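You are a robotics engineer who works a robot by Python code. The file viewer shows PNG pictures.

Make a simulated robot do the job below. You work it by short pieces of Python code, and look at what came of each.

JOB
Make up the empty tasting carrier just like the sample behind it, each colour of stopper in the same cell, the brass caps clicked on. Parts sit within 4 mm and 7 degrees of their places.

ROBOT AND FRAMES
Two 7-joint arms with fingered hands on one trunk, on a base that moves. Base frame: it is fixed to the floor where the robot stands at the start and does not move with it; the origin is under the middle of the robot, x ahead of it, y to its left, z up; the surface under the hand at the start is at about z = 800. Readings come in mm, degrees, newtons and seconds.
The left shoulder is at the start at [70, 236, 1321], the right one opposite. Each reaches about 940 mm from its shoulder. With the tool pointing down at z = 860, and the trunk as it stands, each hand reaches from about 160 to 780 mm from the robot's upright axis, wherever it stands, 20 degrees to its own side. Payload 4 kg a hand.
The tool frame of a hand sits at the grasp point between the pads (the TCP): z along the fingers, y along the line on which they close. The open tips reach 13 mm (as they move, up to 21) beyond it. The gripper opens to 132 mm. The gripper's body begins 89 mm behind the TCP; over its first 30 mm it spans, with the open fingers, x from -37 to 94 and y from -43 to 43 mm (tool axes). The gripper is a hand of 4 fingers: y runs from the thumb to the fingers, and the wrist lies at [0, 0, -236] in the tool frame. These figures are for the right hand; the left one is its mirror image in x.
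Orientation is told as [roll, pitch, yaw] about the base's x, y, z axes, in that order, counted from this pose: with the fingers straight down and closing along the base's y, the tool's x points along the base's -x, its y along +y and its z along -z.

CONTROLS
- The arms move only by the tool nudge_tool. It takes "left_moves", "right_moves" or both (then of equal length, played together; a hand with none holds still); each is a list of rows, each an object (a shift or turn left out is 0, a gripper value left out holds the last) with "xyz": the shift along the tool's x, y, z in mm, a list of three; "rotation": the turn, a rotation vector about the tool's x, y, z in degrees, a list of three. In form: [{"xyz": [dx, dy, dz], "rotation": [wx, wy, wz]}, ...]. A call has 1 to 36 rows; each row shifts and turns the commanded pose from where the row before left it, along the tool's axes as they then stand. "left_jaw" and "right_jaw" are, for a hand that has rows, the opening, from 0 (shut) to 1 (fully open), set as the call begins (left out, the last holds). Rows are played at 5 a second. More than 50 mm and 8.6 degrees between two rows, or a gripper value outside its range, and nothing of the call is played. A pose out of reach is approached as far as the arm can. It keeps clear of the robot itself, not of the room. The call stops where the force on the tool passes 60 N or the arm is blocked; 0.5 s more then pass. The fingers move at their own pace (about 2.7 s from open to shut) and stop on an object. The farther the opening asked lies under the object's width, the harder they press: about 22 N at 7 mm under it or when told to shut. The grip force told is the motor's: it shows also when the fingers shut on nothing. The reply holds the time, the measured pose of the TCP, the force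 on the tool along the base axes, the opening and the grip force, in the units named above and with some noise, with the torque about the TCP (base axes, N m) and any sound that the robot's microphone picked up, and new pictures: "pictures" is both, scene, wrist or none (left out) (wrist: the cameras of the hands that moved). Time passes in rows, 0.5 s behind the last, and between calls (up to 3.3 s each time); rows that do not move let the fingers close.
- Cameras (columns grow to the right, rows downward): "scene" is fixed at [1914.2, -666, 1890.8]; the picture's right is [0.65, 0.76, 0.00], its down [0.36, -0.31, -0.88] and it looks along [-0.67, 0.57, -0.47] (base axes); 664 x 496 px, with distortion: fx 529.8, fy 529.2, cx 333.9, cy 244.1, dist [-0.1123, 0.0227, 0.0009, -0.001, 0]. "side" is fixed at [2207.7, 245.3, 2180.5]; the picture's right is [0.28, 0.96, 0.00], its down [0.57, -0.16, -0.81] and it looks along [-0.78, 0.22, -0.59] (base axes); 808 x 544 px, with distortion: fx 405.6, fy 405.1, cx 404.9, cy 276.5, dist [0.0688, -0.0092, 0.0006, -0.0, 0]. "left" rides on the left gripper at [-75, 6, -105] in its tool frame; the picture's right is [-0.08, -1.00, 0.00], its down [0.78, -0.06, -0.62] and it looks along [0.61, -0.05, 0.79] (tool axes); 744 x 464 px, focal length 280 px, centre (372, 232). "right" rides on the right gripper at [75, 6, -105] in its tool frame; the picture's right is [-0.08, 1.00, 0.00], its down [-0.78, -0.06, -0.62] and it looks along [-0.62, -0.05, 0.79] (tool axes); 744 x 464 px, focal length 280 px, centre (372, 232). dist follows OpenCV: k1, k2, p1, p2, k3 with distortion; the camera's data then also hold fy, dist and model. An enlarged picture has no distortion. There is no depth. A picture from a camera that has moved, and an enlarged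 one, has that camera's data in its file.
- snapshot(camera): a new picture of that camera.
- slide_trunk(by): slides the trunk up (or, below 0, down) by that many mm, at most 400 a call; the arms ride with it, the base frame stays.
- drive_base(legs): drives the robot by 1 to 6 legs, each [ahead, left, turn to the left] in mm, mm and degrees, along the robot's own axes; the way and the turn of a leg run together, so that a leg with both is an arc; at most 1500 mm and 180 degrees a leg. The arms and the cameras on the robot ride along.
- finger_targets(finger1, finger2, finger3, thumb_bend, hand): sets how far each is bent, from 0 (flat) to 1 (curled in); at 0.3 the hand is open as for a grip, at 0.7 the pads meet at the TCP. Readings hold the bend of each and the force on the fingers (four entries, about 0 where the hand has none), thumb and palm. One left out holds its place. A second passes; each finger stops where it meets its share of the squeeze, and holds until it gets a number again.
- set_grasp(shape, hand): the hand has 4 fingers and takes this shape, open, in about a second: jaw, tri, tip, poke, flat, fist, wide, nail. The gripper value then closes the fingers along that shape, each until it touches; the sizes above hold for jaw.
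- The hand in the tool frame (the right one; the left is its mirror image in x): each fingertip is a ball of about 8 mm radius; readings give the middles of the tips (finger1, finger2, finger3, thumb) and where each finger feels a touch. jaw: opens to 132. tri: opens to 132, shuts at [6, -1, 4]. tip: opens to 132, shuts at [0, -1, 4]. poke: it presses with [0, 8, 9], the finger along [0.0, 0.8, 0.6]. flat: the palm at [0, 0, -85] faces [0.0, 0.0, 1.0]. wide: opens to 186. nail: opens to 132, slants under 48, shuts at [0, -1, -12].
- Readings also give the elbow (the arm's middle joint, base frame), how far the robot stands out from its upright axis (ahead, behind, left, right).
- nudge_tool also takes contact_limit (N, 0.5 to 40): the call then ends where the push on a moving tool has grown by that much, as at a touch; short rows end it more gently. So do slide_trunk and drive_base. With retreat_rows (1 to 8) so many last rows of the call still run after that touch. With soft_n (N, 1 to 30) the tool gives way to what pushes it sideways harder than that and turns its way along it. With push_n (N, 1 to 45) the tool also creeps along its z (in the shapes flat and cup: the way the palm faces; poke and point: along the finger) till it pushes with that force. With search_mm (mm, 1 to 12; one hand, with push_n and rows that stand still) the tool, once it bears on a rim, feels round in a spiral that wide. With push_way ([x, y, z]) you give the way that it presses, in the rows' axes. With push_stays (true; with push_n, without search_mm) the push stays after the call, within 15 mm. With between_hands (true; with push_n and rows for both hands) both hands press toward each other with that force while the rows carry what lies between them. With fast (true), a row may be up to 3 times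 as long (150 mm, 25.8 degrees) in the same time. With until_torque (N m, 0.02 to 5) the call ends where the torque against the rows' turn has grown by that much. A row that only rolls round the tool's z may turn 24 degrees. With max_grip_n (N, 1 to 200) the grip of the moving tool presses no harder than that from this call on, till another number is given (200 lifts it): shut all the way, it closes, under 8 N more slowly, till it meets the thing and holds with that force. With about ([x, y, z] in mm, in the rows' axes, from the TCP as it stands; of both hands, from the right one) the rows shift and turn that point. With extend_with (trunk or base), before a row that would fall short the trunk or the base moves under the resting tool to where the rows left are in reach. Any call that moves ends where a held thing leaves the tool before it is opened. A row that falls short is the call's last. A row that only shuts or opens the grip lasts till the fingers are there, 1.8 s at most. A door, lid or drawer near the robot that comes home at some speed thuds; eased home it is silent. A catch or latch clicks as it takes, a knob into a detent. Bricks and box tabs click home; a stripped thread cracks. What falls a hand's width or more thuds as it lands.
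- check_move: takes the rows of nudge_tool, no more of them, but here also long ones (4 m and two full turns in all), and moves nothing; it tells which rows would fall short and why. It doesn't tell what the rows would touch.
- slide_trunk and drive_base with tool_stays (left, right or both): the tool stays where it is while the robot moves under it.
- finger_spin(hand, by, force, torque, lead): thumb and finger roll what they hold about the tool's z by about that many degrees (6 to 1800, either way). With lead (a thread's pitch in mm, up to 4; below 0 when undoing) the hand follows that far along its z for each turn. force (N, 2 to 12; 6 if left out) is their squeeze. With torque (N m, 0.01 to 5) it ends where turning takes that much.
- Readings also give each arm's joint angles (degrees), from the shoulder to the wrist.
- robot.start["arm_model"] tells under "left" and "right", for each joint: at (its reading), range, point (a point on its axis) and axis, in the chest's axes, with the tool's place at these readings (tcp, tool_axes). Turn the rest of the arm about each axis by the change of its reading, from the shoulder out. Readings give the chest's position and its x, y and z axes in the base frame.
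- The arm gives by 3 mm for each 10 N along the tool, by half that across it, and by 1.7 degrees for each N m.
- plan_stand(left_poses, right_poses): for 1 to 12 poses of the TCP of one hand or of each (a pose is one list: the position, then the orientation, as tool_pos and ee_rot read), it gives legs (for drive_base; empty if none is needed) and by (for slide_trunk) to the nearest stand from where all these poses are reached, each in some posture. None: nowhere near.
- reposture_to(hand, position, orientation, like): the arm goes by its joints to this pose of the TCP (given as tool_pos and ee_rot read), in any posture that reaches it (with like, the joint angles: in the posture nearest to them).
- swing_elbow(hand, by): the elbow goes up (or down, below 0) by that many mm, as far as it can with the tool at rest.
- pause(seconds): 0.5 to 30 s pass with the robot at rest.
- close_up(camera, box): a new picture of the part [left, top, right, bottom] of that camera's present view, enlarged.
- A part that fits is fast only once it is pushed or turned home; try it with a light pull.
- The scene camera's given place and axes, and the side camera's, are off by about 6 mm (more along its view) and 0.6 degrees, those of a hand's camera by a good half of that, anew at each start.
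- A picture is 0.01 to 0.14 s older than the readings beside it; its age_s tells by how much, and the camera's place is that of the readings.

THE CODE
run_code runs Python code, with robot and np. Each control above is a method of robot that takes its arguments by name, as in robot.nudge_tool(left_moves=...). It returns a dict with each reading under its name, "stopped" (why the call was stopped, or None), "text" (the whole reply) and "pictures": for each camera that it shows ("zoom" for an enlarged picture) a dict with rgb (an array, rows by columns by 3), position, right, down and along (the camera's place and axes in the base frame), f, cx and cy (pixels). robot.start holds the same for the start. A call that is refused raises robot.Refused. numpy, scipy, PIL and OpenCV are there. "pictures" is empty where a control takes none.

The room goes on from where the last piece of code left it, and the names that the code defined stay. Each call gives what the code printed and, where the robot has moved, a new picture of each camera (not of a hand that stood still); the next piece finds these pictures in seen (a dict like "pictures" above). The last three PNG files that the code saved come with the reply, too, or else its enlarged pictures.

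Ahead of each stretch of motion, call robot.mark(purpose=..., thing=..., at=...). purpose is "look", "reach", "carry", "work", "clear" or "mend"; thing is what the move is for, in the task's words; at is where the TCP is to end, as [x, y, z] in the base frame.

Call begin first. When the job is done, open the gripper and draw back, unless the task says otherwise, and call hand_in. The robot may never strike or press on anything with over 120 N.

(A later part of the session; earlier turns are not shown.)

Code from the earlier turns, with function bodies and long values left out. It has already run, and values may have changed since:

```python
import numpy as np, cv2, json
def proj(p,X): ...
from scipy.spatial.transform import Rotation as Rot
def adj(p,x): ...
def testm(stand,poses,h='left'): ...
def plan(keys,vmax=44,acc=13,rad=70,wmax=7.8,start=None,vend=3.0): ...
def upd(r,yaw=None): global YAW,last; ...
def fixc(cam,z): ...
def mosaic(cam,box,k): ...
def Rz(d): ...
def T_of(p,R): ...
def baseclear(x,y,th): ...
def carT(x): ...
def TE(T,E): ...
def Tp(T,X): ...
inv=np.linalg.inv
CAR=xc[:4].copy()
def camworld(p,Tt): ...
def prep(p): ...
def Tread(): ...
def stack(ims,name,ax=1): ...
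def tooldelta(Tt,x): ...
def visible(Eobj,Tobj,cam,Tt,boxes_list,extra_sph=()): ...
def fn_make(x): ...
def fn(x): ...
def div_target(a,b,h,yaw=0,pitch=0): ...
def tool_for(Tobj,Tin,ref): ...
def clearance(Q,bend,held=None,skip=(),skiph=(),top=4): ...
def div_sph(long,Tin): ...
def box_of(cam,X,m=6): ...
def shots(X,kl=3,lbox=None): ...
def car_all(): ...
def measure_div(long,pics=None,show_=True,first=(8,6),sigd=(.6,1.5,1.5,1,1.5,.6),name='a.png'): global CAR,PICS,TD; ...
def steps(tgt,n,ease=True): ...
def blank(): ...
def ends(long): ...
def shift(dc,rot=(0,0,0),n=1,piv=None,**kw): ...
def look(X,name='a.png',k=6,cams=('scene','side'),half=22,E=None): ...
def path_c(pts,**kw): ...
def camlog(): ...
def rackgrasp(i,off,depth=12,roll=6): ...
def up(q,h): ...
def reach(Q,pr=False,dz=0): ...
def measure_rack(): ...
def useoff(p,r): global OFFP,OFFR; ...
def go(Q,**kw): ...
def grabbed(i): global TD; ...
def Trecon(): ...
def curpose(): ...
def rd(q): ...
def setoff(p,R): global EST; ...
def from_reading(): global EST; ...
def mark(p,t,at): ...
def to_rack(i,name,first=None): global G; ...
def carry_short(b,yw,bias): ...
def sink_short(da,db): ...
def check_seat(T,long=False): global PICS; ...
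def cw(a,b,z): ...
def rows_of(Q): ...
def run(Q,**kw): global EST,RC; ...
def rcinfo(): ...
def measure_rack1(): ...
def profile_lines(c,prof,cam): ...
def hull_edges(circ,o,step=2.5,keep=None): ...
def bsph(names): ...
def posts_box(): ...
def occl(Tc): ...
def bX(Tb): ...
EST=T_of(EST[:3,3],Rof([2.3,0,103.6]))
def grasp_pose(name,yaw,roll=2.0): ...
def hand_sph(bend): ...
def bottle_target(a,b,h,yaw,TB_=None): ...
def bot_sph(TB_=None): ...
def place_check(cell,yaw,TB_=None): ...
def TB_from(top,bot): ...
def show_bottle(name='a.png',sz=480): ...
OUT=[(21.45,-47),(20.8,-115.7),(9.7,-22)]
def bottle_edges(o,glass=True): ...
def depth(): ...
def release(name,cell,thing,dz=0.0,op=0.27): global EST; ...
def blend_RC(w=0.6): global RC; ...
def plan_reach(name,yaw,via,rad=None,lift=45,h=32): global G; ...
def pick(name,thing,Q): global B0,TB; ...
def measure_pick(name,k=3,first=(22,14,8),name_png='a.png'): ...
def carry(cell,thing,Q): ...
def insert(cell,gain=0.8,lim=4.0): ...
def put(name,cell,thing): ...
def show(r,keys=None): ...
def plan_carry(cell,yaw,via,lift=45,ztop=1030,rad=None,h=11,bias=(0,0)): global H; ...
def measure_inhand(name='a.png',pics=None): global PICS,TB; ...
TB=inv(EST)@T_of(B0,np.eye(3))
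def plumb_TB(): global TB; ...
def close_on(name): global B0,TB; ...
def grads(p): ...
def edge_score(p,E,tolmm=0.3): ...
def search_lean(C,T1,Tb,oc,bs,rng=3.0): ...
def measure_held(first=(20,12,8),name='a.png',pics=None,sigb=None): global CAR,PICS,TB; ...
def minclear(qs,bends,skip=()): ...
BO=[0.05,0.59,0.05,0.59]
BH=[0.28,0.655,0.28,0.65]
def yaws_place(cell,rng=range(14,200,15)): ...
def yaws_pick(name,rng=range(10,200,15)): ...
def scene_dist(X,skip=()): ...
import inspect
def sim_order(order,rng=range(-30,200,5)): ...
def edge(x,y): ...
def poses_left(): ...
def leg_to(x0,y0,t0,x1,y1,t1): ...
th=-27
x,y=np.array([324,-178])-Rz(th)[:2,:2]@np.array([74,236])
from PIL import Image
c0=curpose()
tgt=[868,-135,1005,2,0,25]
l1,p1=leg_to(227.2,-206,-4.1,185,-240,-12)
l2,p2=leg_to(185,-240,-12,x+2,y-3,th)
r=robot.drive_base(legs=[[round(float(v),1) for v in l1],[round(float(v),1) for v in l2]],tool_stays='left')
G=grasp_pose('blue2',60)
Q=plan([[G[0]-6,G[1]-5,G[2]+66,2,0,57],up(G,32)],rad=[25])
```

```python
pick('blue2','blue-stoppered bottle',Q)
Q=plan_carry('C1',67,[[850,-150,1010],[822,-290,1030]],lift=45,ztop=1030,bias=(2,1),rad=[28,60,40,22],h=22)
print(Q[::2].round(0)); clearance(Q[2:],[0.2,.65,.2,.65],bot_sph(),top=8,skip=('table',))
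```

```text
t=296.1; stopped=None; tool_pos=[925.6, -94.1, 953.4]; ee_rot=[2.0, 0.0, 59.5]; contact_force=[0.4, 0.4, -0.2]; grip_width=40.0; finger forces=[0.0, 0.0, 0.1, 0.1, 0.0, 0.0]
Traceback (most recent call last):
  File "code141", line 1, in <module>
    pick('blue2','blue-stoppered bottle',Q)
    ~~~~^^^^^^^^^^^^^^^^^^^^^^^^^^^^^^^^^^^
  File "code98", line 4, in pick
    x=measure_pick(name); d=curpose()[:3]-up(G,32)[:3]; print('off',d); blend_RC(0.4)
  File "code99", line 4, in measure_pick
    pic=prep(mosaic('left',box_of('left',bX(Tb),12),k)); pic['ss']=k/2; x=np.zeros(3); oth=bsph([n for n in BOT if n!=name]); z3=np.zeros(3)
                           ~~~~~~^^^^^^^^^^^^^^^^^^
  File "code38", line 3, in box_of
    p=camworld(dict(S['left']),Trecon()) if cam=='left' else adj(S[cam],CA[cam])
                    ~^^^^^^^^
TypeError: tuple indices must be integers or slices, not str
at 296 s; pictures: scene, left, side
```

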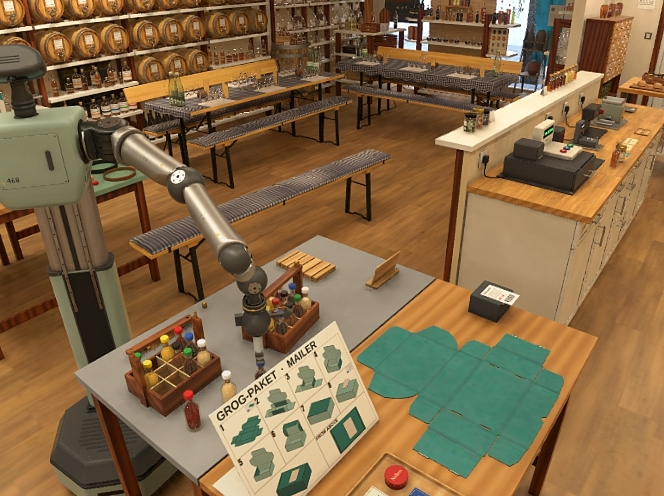

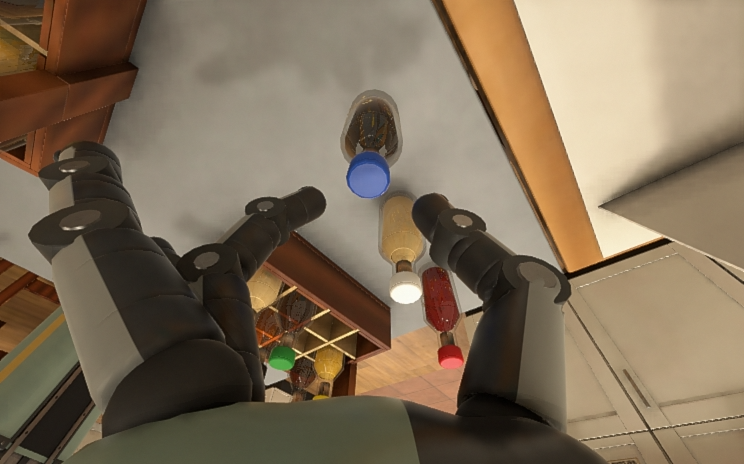

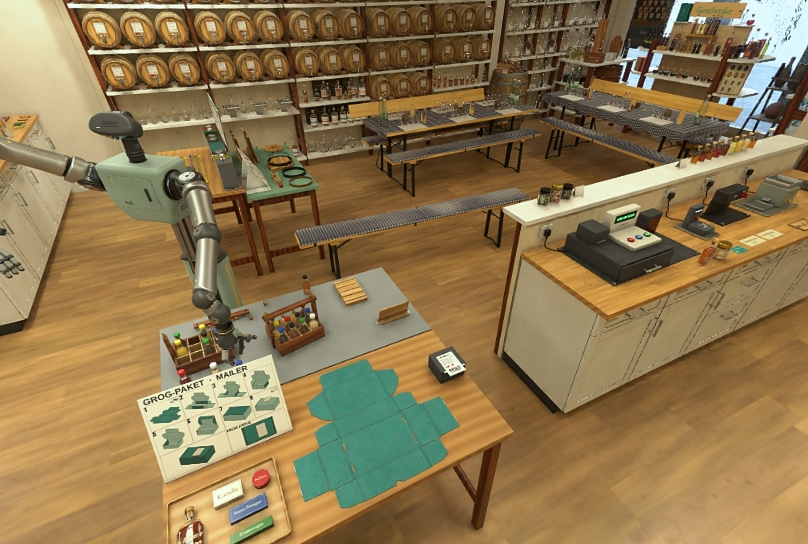

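```python
import types,dis
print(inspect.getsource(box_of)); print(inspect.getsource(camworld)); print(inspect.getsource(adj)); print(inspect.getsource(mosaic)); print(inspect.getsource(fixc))
S=robot.start['pictures']; print(S.keys(), S['left'].keys())
def gl(code):
    s={i.argval for i in dis.get_instructions(code) if i.opname=='LOAD_GLOBAL'}
    for c_ in code.co_consts:
        if isinstance(c_,types.CodeType): s|=gl(c_)
    return s
sus={'S','x','y','th','o','r','sd','path','edge','l1','l2','p1','p2','tgt','R_','PL','LEG','mid','n','c','f','t0','a','b','cell','ys','px','p','c0','time'}
for k_,v_ in list(globals().items()):
    if isinstance(v_,types.FunctionType) and v_.__globals__ is globals():
        h_=gl(v_.__code__)&sus
        if h_: print(k_,h_)
```

```text
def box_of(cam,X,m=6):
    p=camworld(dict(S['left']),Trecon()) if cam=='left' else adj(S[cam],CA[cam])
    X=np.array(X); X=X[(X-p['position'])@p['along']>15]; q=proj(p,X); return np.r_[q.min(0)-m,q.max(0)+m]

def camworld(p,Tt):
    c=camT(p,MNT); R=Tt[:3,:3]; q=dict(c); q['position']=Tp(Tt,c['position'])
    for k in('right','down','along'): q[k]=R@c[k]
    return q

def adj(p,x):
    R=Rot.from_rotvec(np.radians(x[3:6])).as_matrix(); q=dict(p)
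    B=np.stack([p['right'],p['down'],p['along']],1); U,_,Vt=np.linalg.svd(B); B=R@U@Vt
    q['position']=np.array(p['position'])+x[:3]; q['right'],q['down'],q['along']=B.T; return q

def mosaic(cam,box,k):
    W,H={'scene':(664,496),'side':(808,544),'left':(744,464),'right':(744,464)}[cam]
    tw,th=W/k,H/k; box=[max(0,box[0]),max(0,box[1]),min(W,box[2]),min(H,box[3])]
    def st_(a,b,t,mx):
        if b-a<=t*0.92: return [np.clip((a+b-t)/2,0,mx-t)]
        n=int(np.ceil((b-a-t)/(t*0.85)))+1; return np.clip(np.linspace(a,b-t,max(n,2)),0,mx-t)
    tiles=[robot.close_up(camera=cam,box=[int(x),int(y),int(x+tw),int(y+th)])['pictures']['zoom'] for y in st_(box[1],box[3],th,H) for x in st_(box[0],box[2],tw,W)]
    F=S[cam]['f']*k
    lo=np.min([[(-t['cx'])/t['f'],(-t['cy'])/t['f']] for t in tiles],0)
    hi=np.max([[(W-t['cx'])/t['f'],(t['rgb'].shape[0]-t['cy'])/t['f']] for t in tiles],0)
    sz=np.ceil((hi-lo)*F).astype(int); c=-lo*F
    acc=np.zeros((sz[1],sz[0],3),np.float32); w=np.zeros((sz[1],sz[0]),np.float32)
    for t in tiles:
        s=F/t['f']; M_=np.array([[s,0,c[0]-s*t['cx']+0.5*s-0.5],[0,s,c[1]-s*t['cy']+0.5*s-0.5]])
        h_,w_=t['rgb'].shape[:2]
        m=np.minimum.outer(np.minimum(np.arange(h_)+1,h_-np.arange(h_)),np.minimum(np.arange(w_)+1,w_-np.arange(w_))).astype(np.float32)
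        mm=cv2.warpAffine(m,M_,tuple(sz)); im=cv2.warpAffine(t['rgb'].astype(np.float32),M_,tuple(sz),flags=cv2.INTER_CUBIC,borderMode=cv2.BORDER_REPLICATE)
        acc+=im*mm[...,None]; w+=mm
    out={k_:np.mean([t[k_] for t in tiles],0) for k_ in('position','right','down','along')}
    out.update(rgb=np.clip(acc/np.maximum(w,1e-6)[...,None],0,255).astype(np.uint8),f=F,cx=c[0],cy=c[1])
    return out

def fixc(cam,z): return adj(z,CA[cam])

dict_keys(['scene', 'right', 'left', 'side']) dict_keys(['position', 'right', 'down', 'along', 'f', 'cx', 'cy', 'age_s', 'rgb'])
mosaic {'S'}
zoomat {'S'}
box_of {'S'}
at 296 s; pictures: none, as the robot has not moved
```

```python
def pick2(name):
    x=measure_pick(name); d=curpose()[:3]-up(G,32)[:3]; print('off',d); blend_RC(0.4)
    if np.abs(x).max()>6: raise RuntimeError('fit')
    tgt=np.array(G,float); tgt[:2]+=0.15*d[:2]
    run(plan([up(list(tgt),14),list(tgt)],rad=8,vmax=18,acc=8))
    x=measure_pick(name,first=(12,8)); d=EST[:3,:3].T@(curpose()[:3]-G[:3]); print('off in tool',d)
    if abs(d[0])>2.2 or abs(d[1])>4 or abs(d[2])>2.5: raise RuntimeError('off centre')
    close_on(name)
pick2('blue2')
Q=plan_carry('C1',67,[[850,-150,1010],[822,-290,1030]],lift=45,ztop=1030,bias=(2,1),rad=[28,60,40,22],h=22)
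print(Q[::2].round(0)); clearance(Q[2:],[0.2,.65,.2,.65],bot_sph(),top=8,skip=('table',))
```

```text
dTool [ 1.3  -0.33 -0.05]
reading-vision [-0.67 -1.59  2.75] [ 0.02  0.   -0.36]
a.png origin 261 39 scale 0.8333
off [ 0.89 -1.1  -0.06]
t=297.4; stopped=None; tool_pos=[926.8, -91.1, 921.8]; ee_rot=[2.1, 0.1, 60.1]; contact_force=[-0.8, 0.7, 0.3]; grip_width=40.0; finger forces=[0.1, 0.0, 0.1, 0.1, 0.0, 0.1]
dTool [ 0.35 -0.11 -0.07]
reading-vision [ 0.7  -0.54  2.93] [-0.    0.07 -0.06]
a.png origin 259 49 scale 0.6965
off in tool [-1.1  -0.19 -0.17]
t=299.3; stopped=None; tool_pos=[926.9, -90.9, 921.4]; ee_rot=[2.2, 0.1, 60.1]; contact_force=[-0.4, -1.1, -0.5]; grip_width=18.1; finger forces=[0.1, 13.5, 0.0, 0.0, 13.2, 0.0]
[0.13, 0.67, 0.16, 0.63] [None, [1.0, 8.4, 3.8], None, [0.9, -12.2, 3.0]]
n,med|r|: [(233, 1.09)]
d [ 2.04 -1.91 -0.47 -1.15] in tool [ 3.13 -2.12  4.97] [  0.67  -5.31 120.9 ]
a.png origin 268 45 scale 0.8517
16
clear: [(('held', 'yellow2'), (10.8, 13.0)), (('held', 'white2'), (18.0, 3.75)), (('held', 'carrier'), (22.3, 13.0)), (('held', 'posts'), (26.0, 12.0)), (('held', 'green2'), (35.1, 6.5))]
joint margins [13, 17, 22, 20, 19, 18, 17, 17, 18, 18, 18, 19, 19, 20, 20]
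clear: [(('hand', 'black2'), (12.2, 3.0)), (('hand', 'yellow2'), (14.4, 3.0)), (('hand', 'green1'), (19.1, 3.0))]
clear: [(('hand', 'black2'), (7.3, 3.0)), (('hand', 'yellow2'), (12.3, 3.0)), (('hand', 'yellow1'), (22.2, 3.0))]
[[ 926.  -91.  919.    2.    0.   60.]
 [ 926.  -91.  942.    2.    0.   60.]
 [ 908. -105.  975.    2.    0.   60.]
 [ 866. -143. 1001.    2.    0.   62.]
 [ 838. -209. 1018.    2.    0.   64.]
 [ 823. -276. 1028.    2.    0.   66.]
 [ 798. -312. 1029.    2.    0.   67.]
 [ 788. -322. 1012.    2.    0.   67.]]
clear: [(('held', 'yellow2'), (10.8, 13.0)), (('held', 'white2'), (18.0, 3.75)), (('held', 'carrier'), (22.3, 13.0)), (('held', 'posts'), (26.0, 12.0)), (('held', 'green2'), (35.1, 6.5)), (('hand', 'posts'), (49.9, 13.0)), (('held', 'white1'), (52.6, 5.75)), (('held', 'red2'), (55.3, 8.0))]
at 299 s; pictures: scene, left, side, a.png
```

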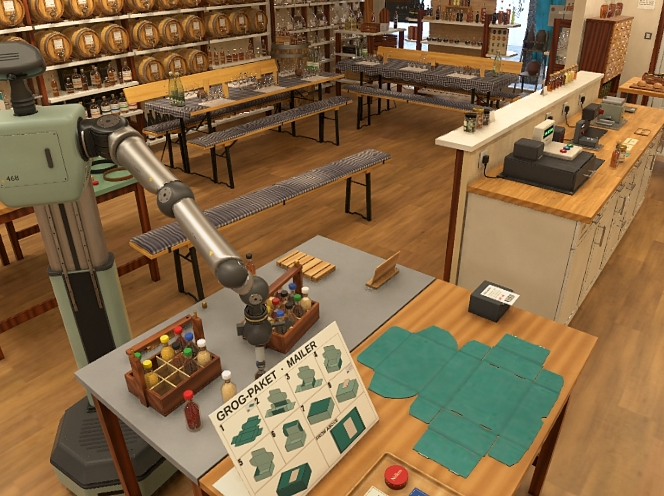

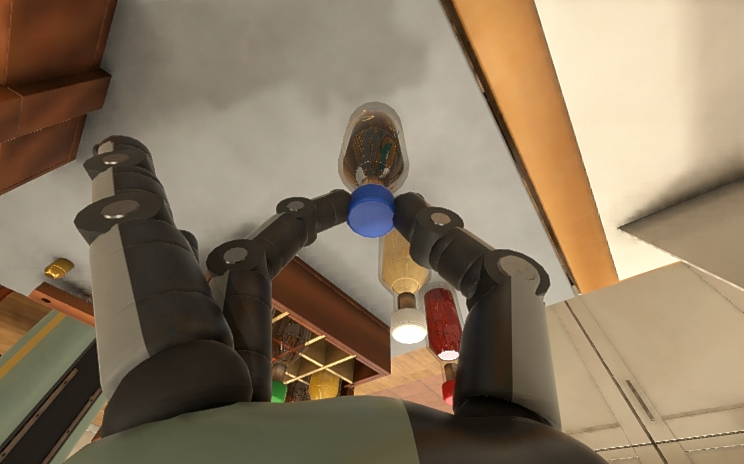

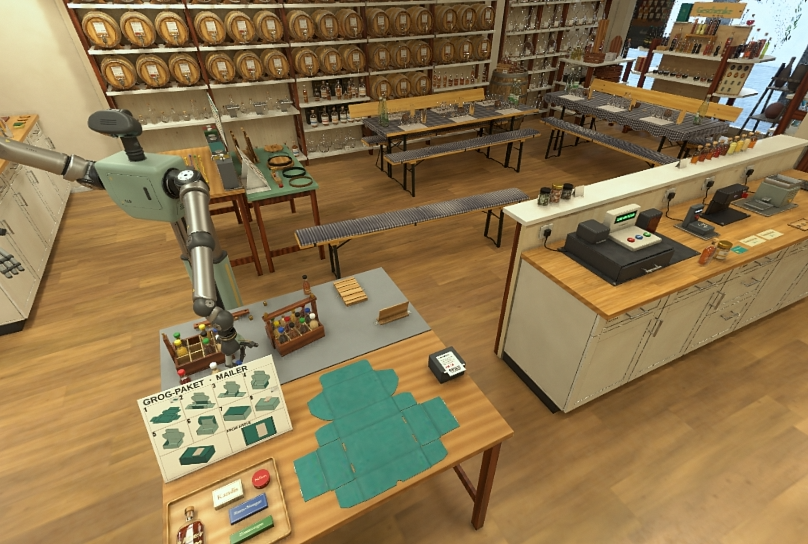

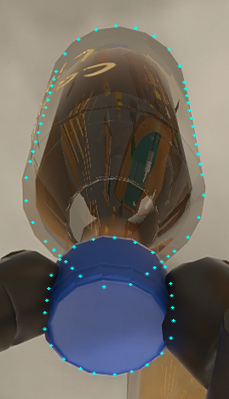

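```python
Q=plan_carry('C1',67,[[842,-140,1010],[820,-290,1030]],lift=45,ztop=1030,bias=(2,1),rad=[28,60,40,22],h=22)
Tl=carry('C1','blue-stoppered bottle',Q)
```

```text
16
clear: [(('held', 'yellow2'), (10.8, 13.0)), (('held', 'carrier'), (22.3, 13.0)), (('held', 'posts'), (26.0, 12.0)), (('held', 'white2'), (26.5, 3.5)), (('held', 'green2'), (31.3, 6.75))]
joint margins [13, 18, 22, 20, 19, 18, 17, 17, 18, 18, 18, 19, 19, 20, 20]
clear: [(('hand', 'black2'), (12.2, 3.0)), (('hand', 'yellow2'), (14.4, 3.0)), (('hand', 'green1'), (19.1, 3.0))]
clear: [(('hand', 'black2'), (7.3, 3.0)), (('hand', 'yellow2'), (12.3, 3.0)), (('hand', 'yellow1'), (22.2, 3.0))]
t=302.8; stopped=None; tool_pos=[787.4, -323.7, 1008.3]; ee_rot=[2.1, 0.2, 66.6]; contact_force=[-0.2, 1.0, -2.3]; grip_width=18.0; finger forces=[0.0, 13.4, 0.0, 0.0, 13.0, 0.0]
[0.19, 0.67, 0.27, 0.63]
lean 0.2 -0.8 score 497 of 621 next 449
n,med|r|: [(547, 0.4), (655, 0.39), (507, 0.72)]
dTool [-1.2  -0.12  1.54 -0.22 -0.01 -0.46] dCar [ 0.07 -0.   -0.01]
reading-vision [ 1.27 -1.55  0.67] [0.12 0.12 0.06]
bottom [ 52.44 -74.84  23.51] stopper [ 50.39 -74.63 139.49] | in tool [ 3.05 -2.    4.94] [  1.46  -7.7  120.79]
cell [ 50.6 -75.9]
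at 303 s; pictures: scene, left, side, a.png
```

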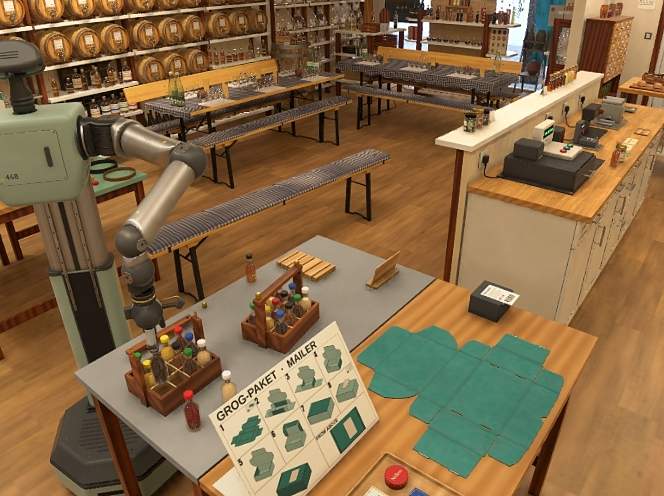

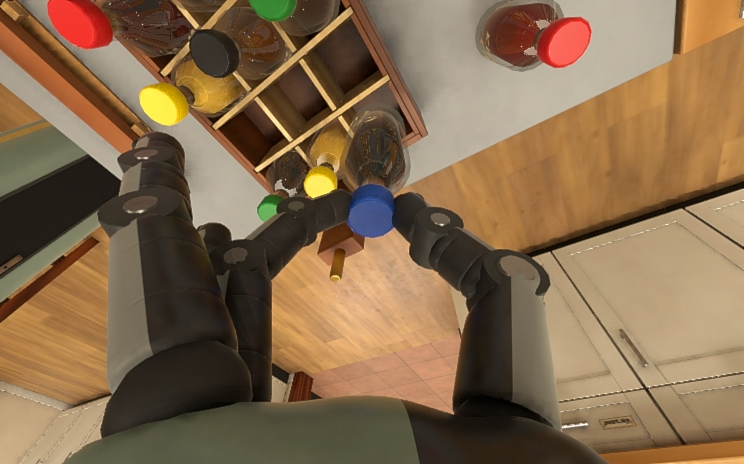

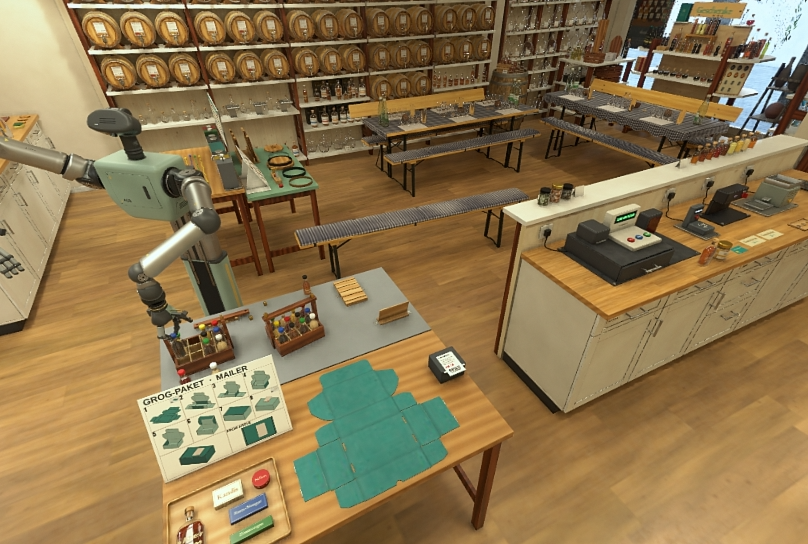

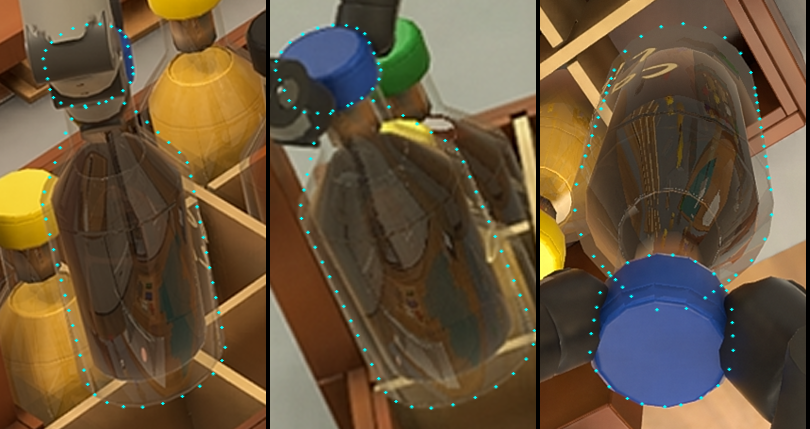

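```python
put('blue2','C1','blue-stoppered bottle')
yaws_pick('red2',range(60,130,10))
G=grasp_pose('red2',95); c0=curpose()
Q=plan([up(list(c0),48),[G[0]-15,G[1]-2,c0[2]+60,2,0,92],up(G,32)],rad=[25,30]); print(len(Q)); print(Q.round(0))
clearance(Q[2:],BO,top=5); reach(np.vstack([Q,[G]])); clearance(np.array([up(G,32),G]),BO,top=3,skip=('red2',)); clearance(np.array([G,G]),BH,top=3,skip=('red2',))
```

```text
t=307.7; stopped=stopped in row 19 (left hand): the force; tool_pos=[787.6, -324.7, 928.9]; ee_rot=[2.8, 0.6, 66.8]; contact_force=[-0.2, -0.2, -1.8]; grip_width=17.7; finger forces=[0.0, 13.8, 0.1, 0.0, 13.7, 0.1]
  (pose from reading; off by [-0.31 -0.28  0.77] )
foot by reading [ 50.86 -75.64 -57.55]
t=310.1; stopped=None; tool_pos=[787.0, -324.3, 928.7]; ee_rot=[2.6, 0.5, 66.8]; contact_force=[-0.1, -0.6, -0.4]; grip_width=35.5; finger forces=[0.1, 0.1, 0.0, 0.1, 0.0, 0.1]
red2 {60: 37, 70: 20, 80: 6, 90: 3, 100: 13, 110: 4, 120: 5}
11
[[ 787. -323.  927.    3.    1.   67.]
 [ 787. -323.  936.    3.    1.   67.]
 [ 787. -323.  955.    3.    1.   67.]
 [ 795. -322.  971.    3.    1.   67.]
 [ 815. -319.  978.    3.    1.   70.]
 [ 838. -315.  980.    2.    0.   77.]
 [ 859. -312.  983.    2.    0.   84.]
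 [ 883. -308.  982.    2.    0.   91.]
 [ 900. -305.  971.    2.    0.   93.]
 [ 907. -304.  957.    2.    0.   95.]
 [ 910. -304.  951.    2.    0.   95.]]
clear: [(('hand', 'blue2'), (15.1, 0.0)), (('hand', 'red2'), (19.1, 8.0)), (('hand', 'yellow2'), (23.1, 0.0)), (('hand', 'black2'), (32.8, 0.0)), (('hand', 'posts'), (36.1, 4.5))]
joint margins [23, 22, 21, 21, 21, 21, 21, 21, 22, 23, 16]
clear: [(('hand', 'blue2'), (7.1, 1.0)), (('hand', 'posts'), (52.7, 1.0)), (('hand', 'yellow2'), (54.9, 1.0))]
clear: [(('hand', 'blue2'), (27.8, 1.0)), (('hand', 'carrier'), (47.5, 1.0)), (('hand', 'green2'), (68.9, 1.0))]
at 310 s; pictures: scene, left, side
```

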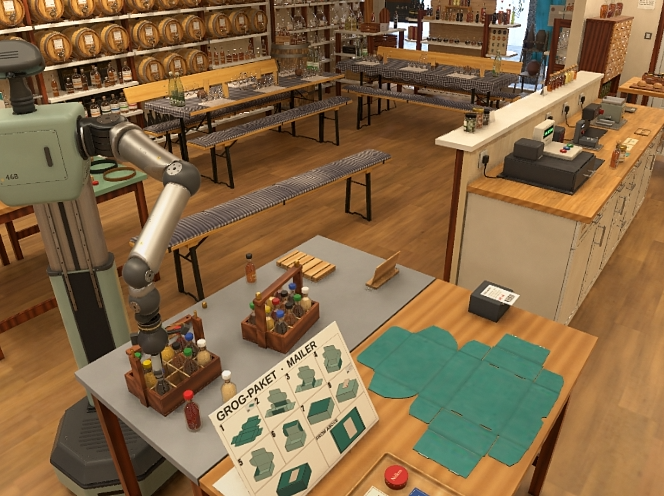

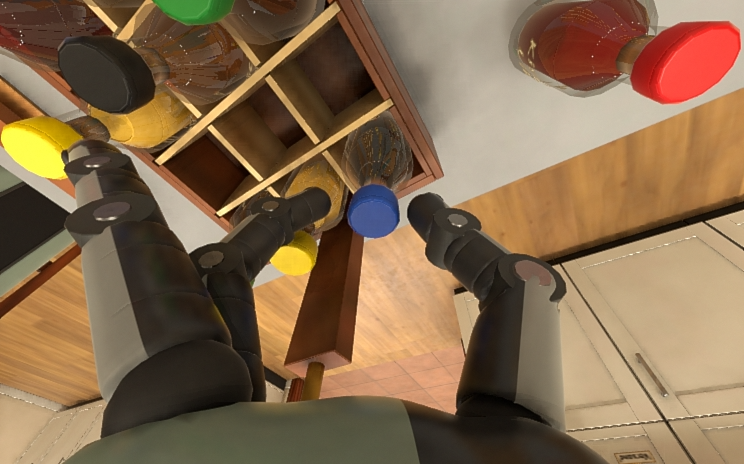

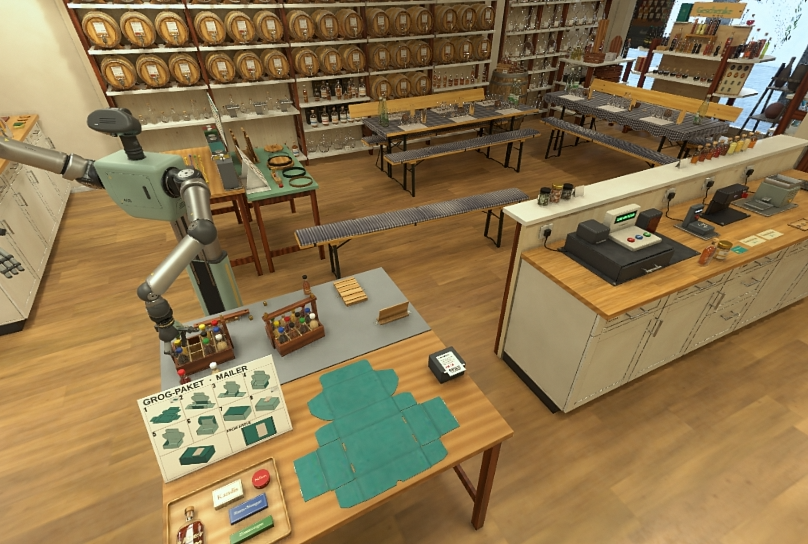

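```python
G=grasp_pose('red2',64); c0=curpose()
Q=plan([up(list(c0),48),[G[0]-15,G[1]-2,c0[2]+58,2,0,64],up(G,32)],rad=[25,30]); print(len(Q))
clearance(Q[2:],BO,top=5); reach(np.vstack([Q,[G]])); clearance(np.array([up(G,32),G]),BO,top=3,skip=('red2',)); clearance(np.array([G,G]),BH,top=3,skip=('red2',))
pick('red2','red-stoppered bottle',Q)
```

```text
10
clear: [(('hand', 'blue2'), (16.0, 0.0)), (('hand', 'red2'), (19.1, 7.0)), (('hand', 'yellow2'), (23.9, 0.0)), (('hand', 'black2'), (33.8, 0.0)), (('hand', 'posts'), (40.9, 0.0))]
joint margins [23, 22, 21, 21, 21, 21, 21, 22, 22, 15]
clear: [(('hand', 'blue2'), (30.3, 1.0)), (('hand', 'green2'), (48.3, 1.0)), (('hand', 'carrier'), (59.9, 1.0))]
clear: [(('hand', 'blue2'), (35.5, 0.0)), (('hand', 'carrier'), (49.0, 1.0)), (('hand', 'white2'), (61.2, 0.0))]
t=313.1; stopped=None; tool_pos=[910.9, -306.9, 952.6]; ee_rot=[2.0, -0.1, 64.0]; contact_force=[-0.5, 0.6, 0.8]; grip_width=40.5; finger forces=[0.0, 0.0, 0.0, 0.0, 0.0, 0.0]
dTool [ 0.3  -0.8  -0.04]
reading-vision [ 0.58 -1.34  2.43] [ 0.06 -0.02 -0.11]
a.png origin 261 33 scale 0.8335
off [ 0.29 -1.9  -0.52]
t=314.3; stopped=None; tool_pos=[911.5, -305.6, 920.2]; ee_rot=[2.2, 0.0, 63.5]; contact_force=[0.5, -1.4, 0.3]; grip_width=40.5; finger forces=[0.0, 0.0, 0.0, 0.0, 0.0, 0.0]
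dTool [-0.62  0.39 -0.06]
reading-vision [ 1.73 -1.89  2.28] [ 0.06  0.09 -0.36]
a.png origin 261 42 scale 0.6941
off in tool [0.15 0.18 0.78]
t=316.7; stopped=None; tool_pos=[911.6, -305.4, 919.8]; ee_rot=[2.2, -0.1, 63.5]; contact_force=[0.6, 0.3, 0.0]; grip_width=17.2; finger forces=[0.0, 14.6, 0.1, 0.0, 14.5, 0.0]
[0.24, 0.66, 0.24, 0.64] [None, [-0.2, 10.6, 5.0], None, [0.2, -11.1, 3.8]]
n,med|r|: [(229, 0.86)]
d [ 1.05 -0.43  0.17 -1.17] in tool [ 0.89 -1.02  4.02] [ -1.5   -5.61 119.91]
a.png origin 262 37 scale 0.8495
at 317 s; pictures: scene, left, side, a.png
```

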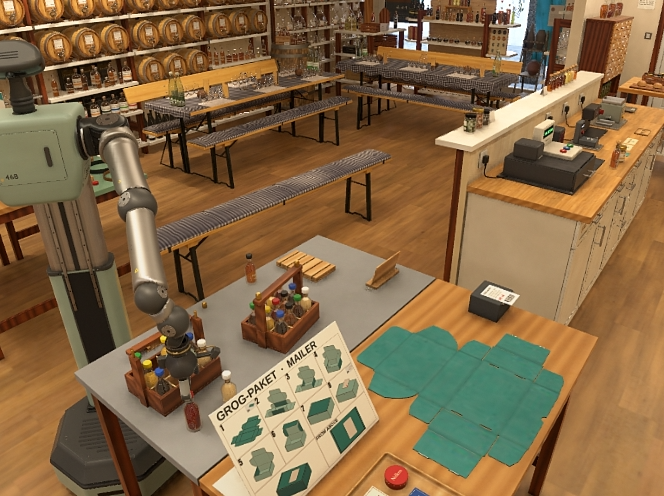

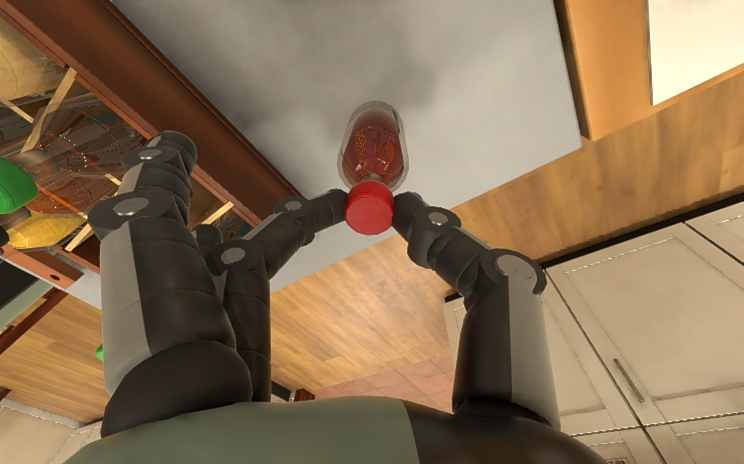

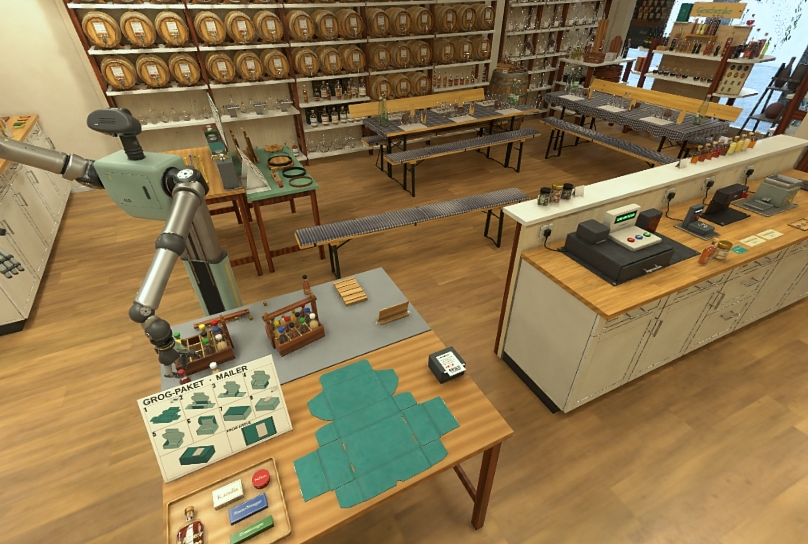

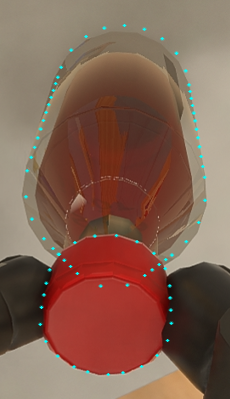

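```python
Q=plan_carry('B2',104,[cw(115,-27,1052)],lift=60,ztop=1056,bias=(1,0),rad=[40,45,35],h=24)
print(Q[::2].round(0)); clearance(Q[2:],[0.2,.65,.2,.65],bot_sph(),top=8,skip=('table',))
```

```text
15
clear: [(('held', 'black2'), (10.3, 12.0)), (('held', 'yellow2'), (10.3, 12.0)), (('held', 'blue2'), (16.6, 6.75)), (('held', 'green2'), (18.9, 7.0)), (('held', 'green1'), (30.3, 12.0))]
joint margins [18, 21, 20, 19, 18, 17, 17, 17, 17, 17, 18, 19, 20, 20]
clear: [(('hand', 'yellow1'), (15.3, 3.0)), (('hand', 'green1'), (15.6, 3.0)), (('hand', 'black2'), (29.2, 2.75))]
clear: [(('hand', 'green2'), (29.9, 3.0)), (('hand', 'yellow1'), (30.6, 3.0)), (('hand', 'green1'), (31.7, 3.0))]
[[ 910. -304.  918.    2.    0.   64.]
 [ 910. -304.  943.    2.    0.   64.]
 [ 892. -294.  995.    2.    0.   65.]
 [ 849. -273. 1037.    2.    0.   79.]
 [ 797. -273. 1053.    2.    0.   94.]
 [ 745. -284. 1053.    2.    0.  104.]
 [ 726. -289. 1027.    2.    0.  104.]
 [ 726. -289. 1007.    2.    0.  104.]]
clear: [(('held', 'black2'), (10.3, 12.0)), (('held', 'yellow2'), (10.3, 12.0)), (('held', 'blue2'), (16.6, 6.75)), (('held', 'green2'), (18.9, 7.0)), (('held', 'green1'), (30.3, 12.0)), (('held', 'yellow1'), (30.3, 12.0)), (('hand', 'blue2'), (36.1, 0.0)), (('held', 'carrier'), (52.7, 2.75))]
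at 317 s; pictures: none, as the robot has not moved
```

```python
Tl=carry('B2','red-stoppered bottle',Q)
```

```text
t=320.7; stopped=None; tool_pos=[725.8, -287.0, 1010.8]; ee_rot=[2.1, -0.2, 103.7]; contact_force=[0.5, 1.1, -3.8]; grip_width=16.4; finger forces=[0.1, 13.9, 0.0, 0.0, 14.0, 0.0]
[0.26, 0.66, 0.27, 0.64]
lean -0.2 -1.8 score 484 of 606 next 451
n,med|r|: [(528, 0.41), (627, 0.35), (482, 0.52)]
dTool [-0.3   0.98  1.32  0.17  0.02 -0.23] dCar [ 0.01 -0.01  0.01]
reading-vision [ 0.71 -0.81  1.62] [ 0.04  0.04 -0.07]
bottom [  5.02 -22.15  25.92] stopper [  1.06 -22.52 141.86] | in tool [ 0.81 -1.26  4.12] [  0.75  -9.41 119.84]
cell [  0.  -25.3]
at 321 s; pictures: scene, left, side, a.png
```

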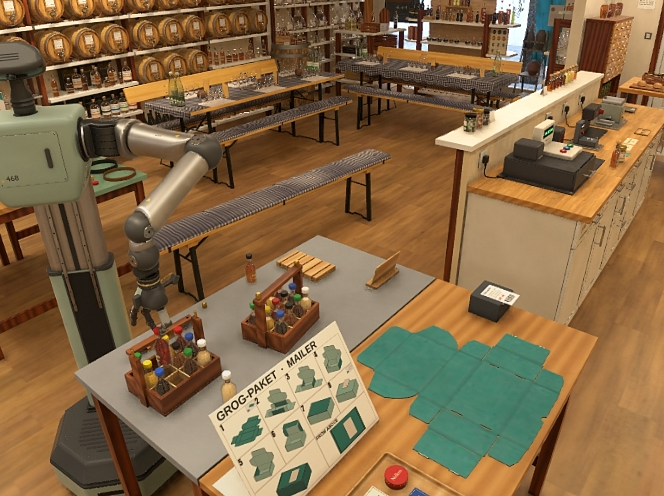

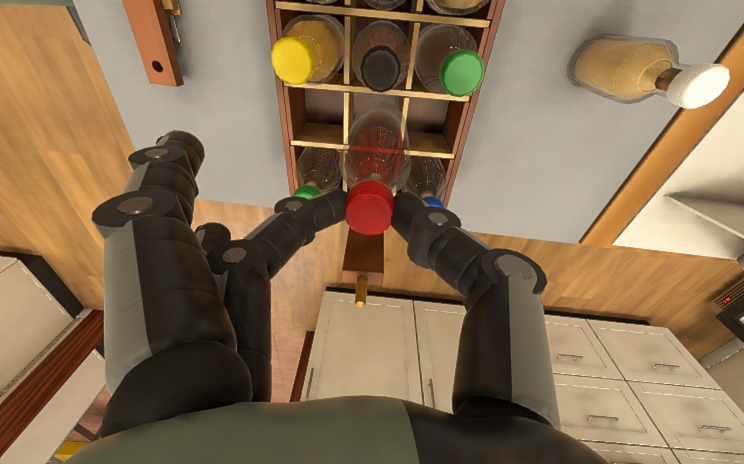

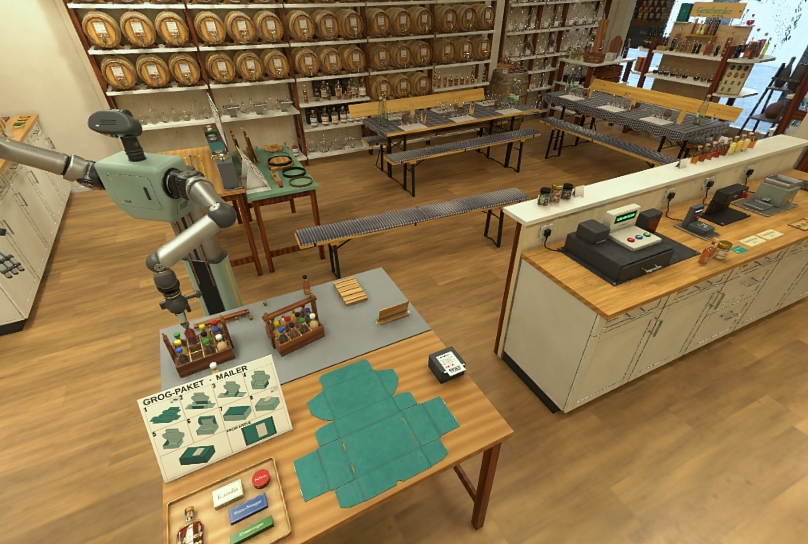

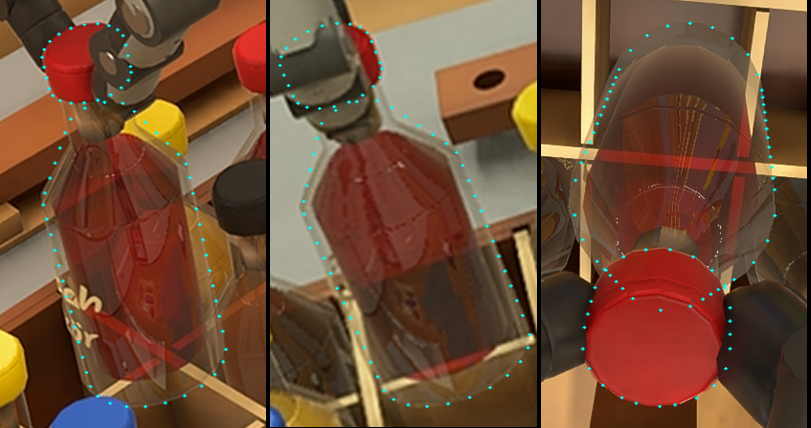

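```python
Tb=EST@TB
ims=[]
for k_,c_ in (('scene',PICS['scene']),('side',PICS['side']),('left',camworld(PICS['left'],EST))):
    o_=Tp(inv(Tb),c_['position']); E=TE(Tb,hull_edges(OUT,o_,7)); q=proj(c_,E[:,:3]); lo=(q.min(0)-18).astype(int); hi=(q.max(0)+18).astype(int); lo=np.maximum(lo,0)
    im=c_['rgb'][lo[1]:hi[1],lo[0]:hi[0]].astype(np.float32); im=(255*(im/255)**0.7).astype(np.uint8); s=880/im.shape[0]; im=cv2.resize(im,None,fx=s,fy=s,interpolation=cv2.INTER_CUBIC)
    for u,v in (q-lo)*s: cv2.circle(im,(int(u),int(v)),2,(0,255,255),-1)
    ims.append(im[:880])
Image.fromarray(np.hstack(ims)).save('a.png')
```

```text
at 321 s; pictures: a.png
```

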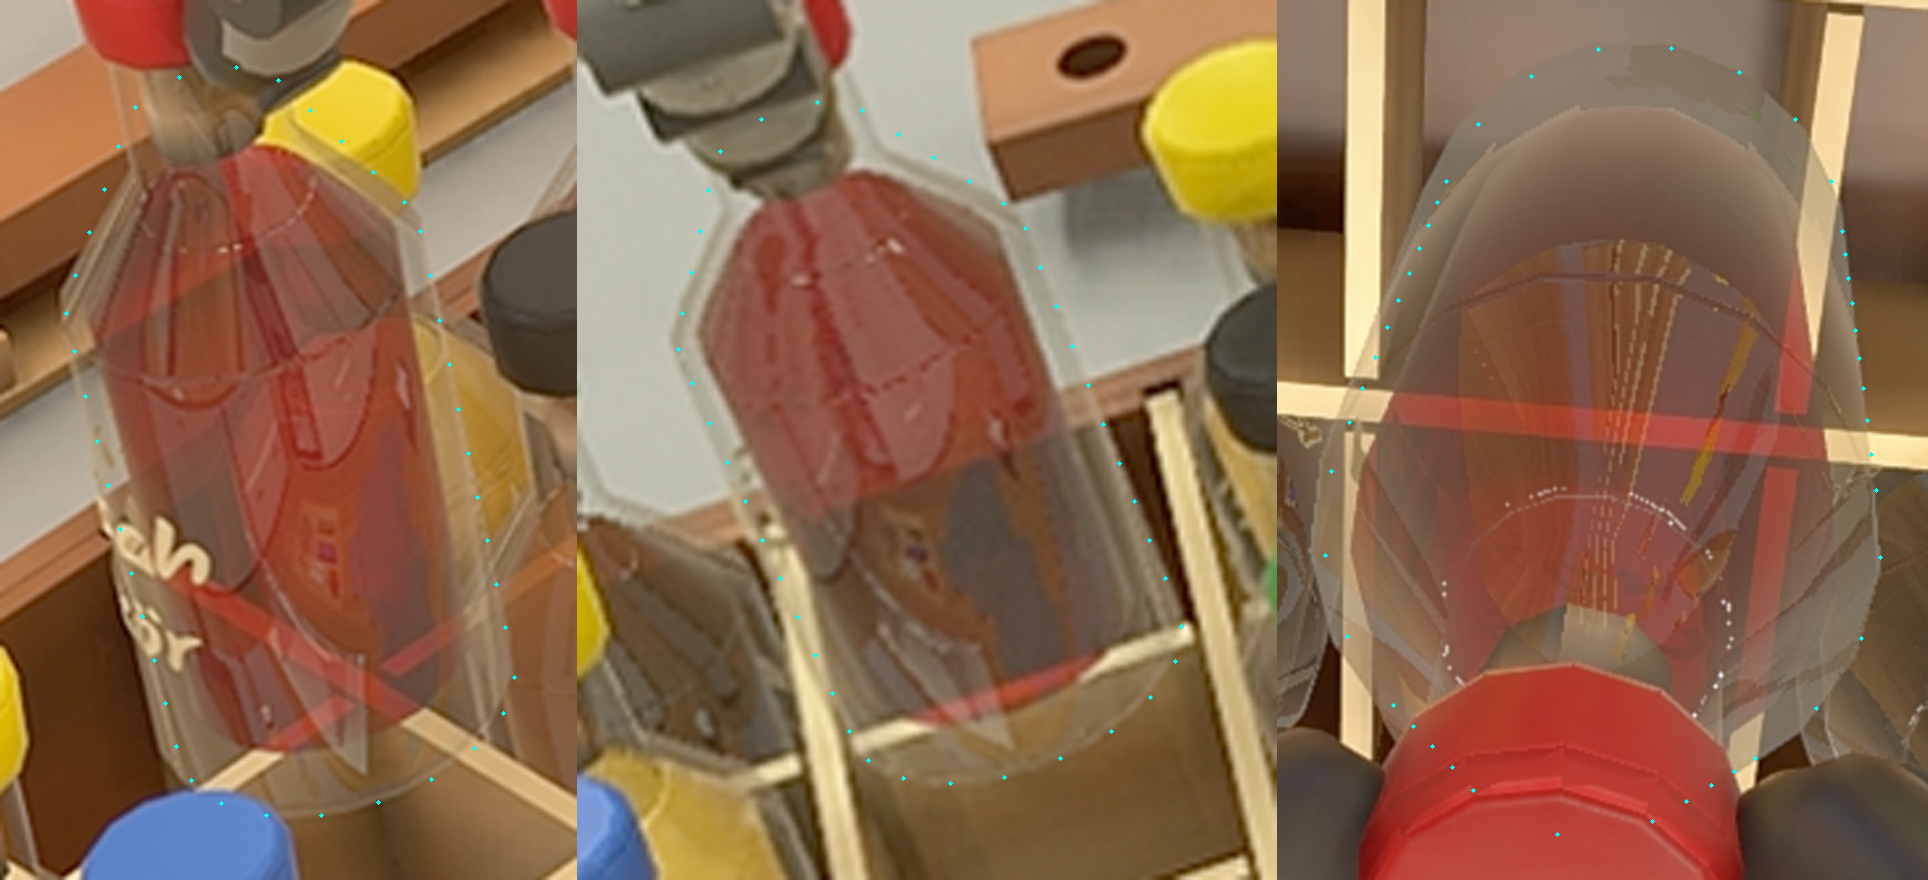

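```python
Tb=EST@TB; Tb2=T_of(Tb[:3,3],Rot.from_rotvec(np.radians(Rz(CAR[3])@[-0.15,0.45,0])).as_matrix()@Tb[:3,:3]); TB=inv(EST)@Tb2
print(Tp(inv(carT(CAR))@EST@TB,[0,0,-116]))
put('red2','B2','red-stoppered bottle')
yaws_pick('white2',range(40,130,10))
```

```text
[  4.11 -22.45  25.9 ]
t=325.0; stopped=None; tool_pos=[726.7, -289.6, 929.1]; ee_rot=[3.4, 0.0, 103.8]; contact_force=[0.5, 0.1, 0.4]; grip_width=16.4; finger forces=[0.1, 14.2, 0.1, 0.0, 14.6, 0.0]
foot by reading [  1.16 -24.64 -56.55]
t=326.7; stopped=None; tool_pos=[727.7, -289.0, 926.7]; ee_rot=[3.4, 0.0, 103.8]; contact_force=[-0.3, 0.2, -0.4]; grip_width=36.4; finger forces=[0.0, 0.1, 0.0, 0.0, 0.0, 0.0]
white2 {40: 70, 50: 55, 60: 42, 70: 36, 80: 34, 90: 28, 100: 31, 110: 31, 120: 28}
at 327 s; pictures: scene, left, side
```

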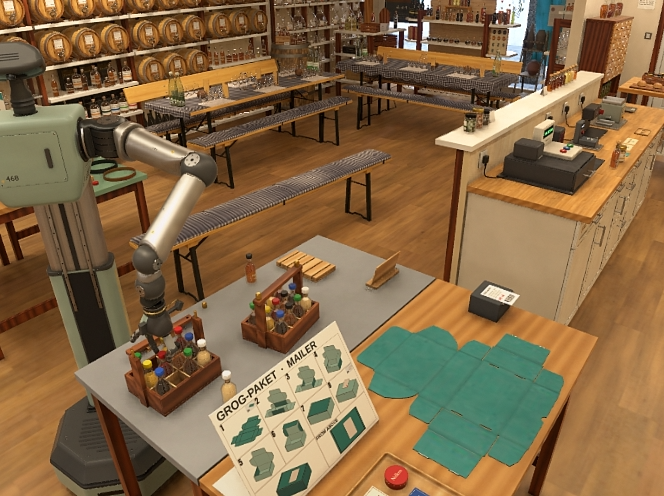

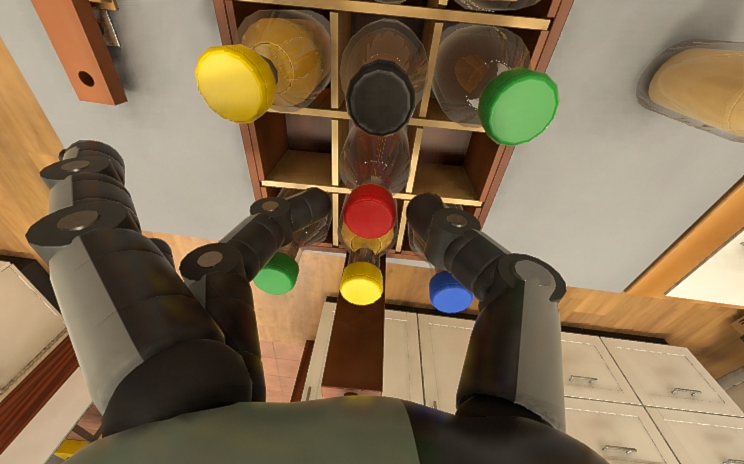

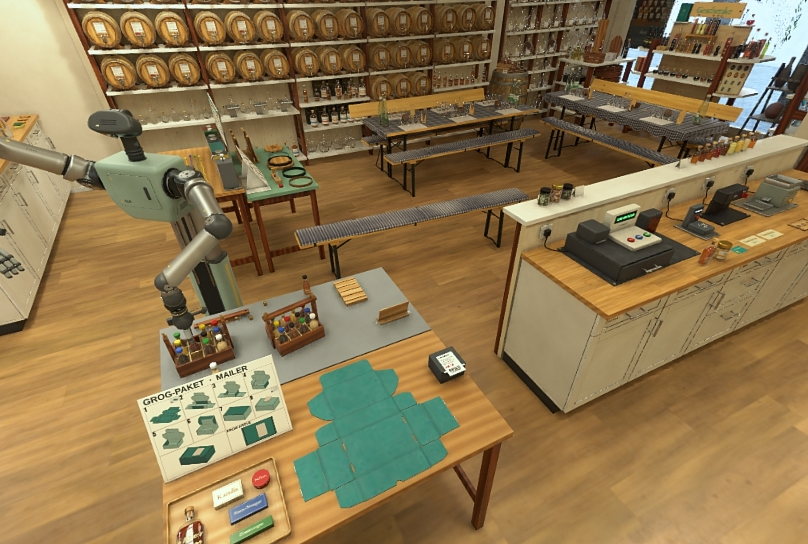

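```python
G=grasp_pose('white2',60); c0=curpose()
Q=plan([up(list(c0),48),[G[0]-20,G[1]-11,c0[2]+60,2,0,63],up(G,32)],rad=[25,35]); print(len(Q))
clearance(Q[2:],BO,top=6); reach(np.vstack([Q,[G]])); clearance(np.array([up(G,32),G]),BO,top=3,skip=('white2',)); clearance(np.array([G,G]),BH,top=3,skip=('white2',))
```

```text
13
clear: [(('hand', 'red2'), (16.2, 0.0)), (('hand', 'white2'), (19.1, 10.0)), (('hand', 'green2'), (36.5, 0.0)), (('hand', 'posts'), (38.3, 5.0)), (('hand', 'black2'), (38.6, 0.0)), (('hand', 'blue2'), (39.1, 0.0))]
joint margins [25, 23, 22, 22, 21, 21, 21, 21, 21, 22, 22, 22, 25]
clear: [(('hand', 'white1'), (42.7, 1.0)), (('hand', 'green2'), (63.1, 1.0)), (('hand', 'carrier'), (66.9, 1.0))]
clear: [(('hand', 'white1'), (58.9, 1.0)), (('hand', 'carrier'), (63.5, 1.0)), (('hand', 'green2'), (67.9, 1.0))]
at 327 s; pictures: none, as the robot has not moved
```

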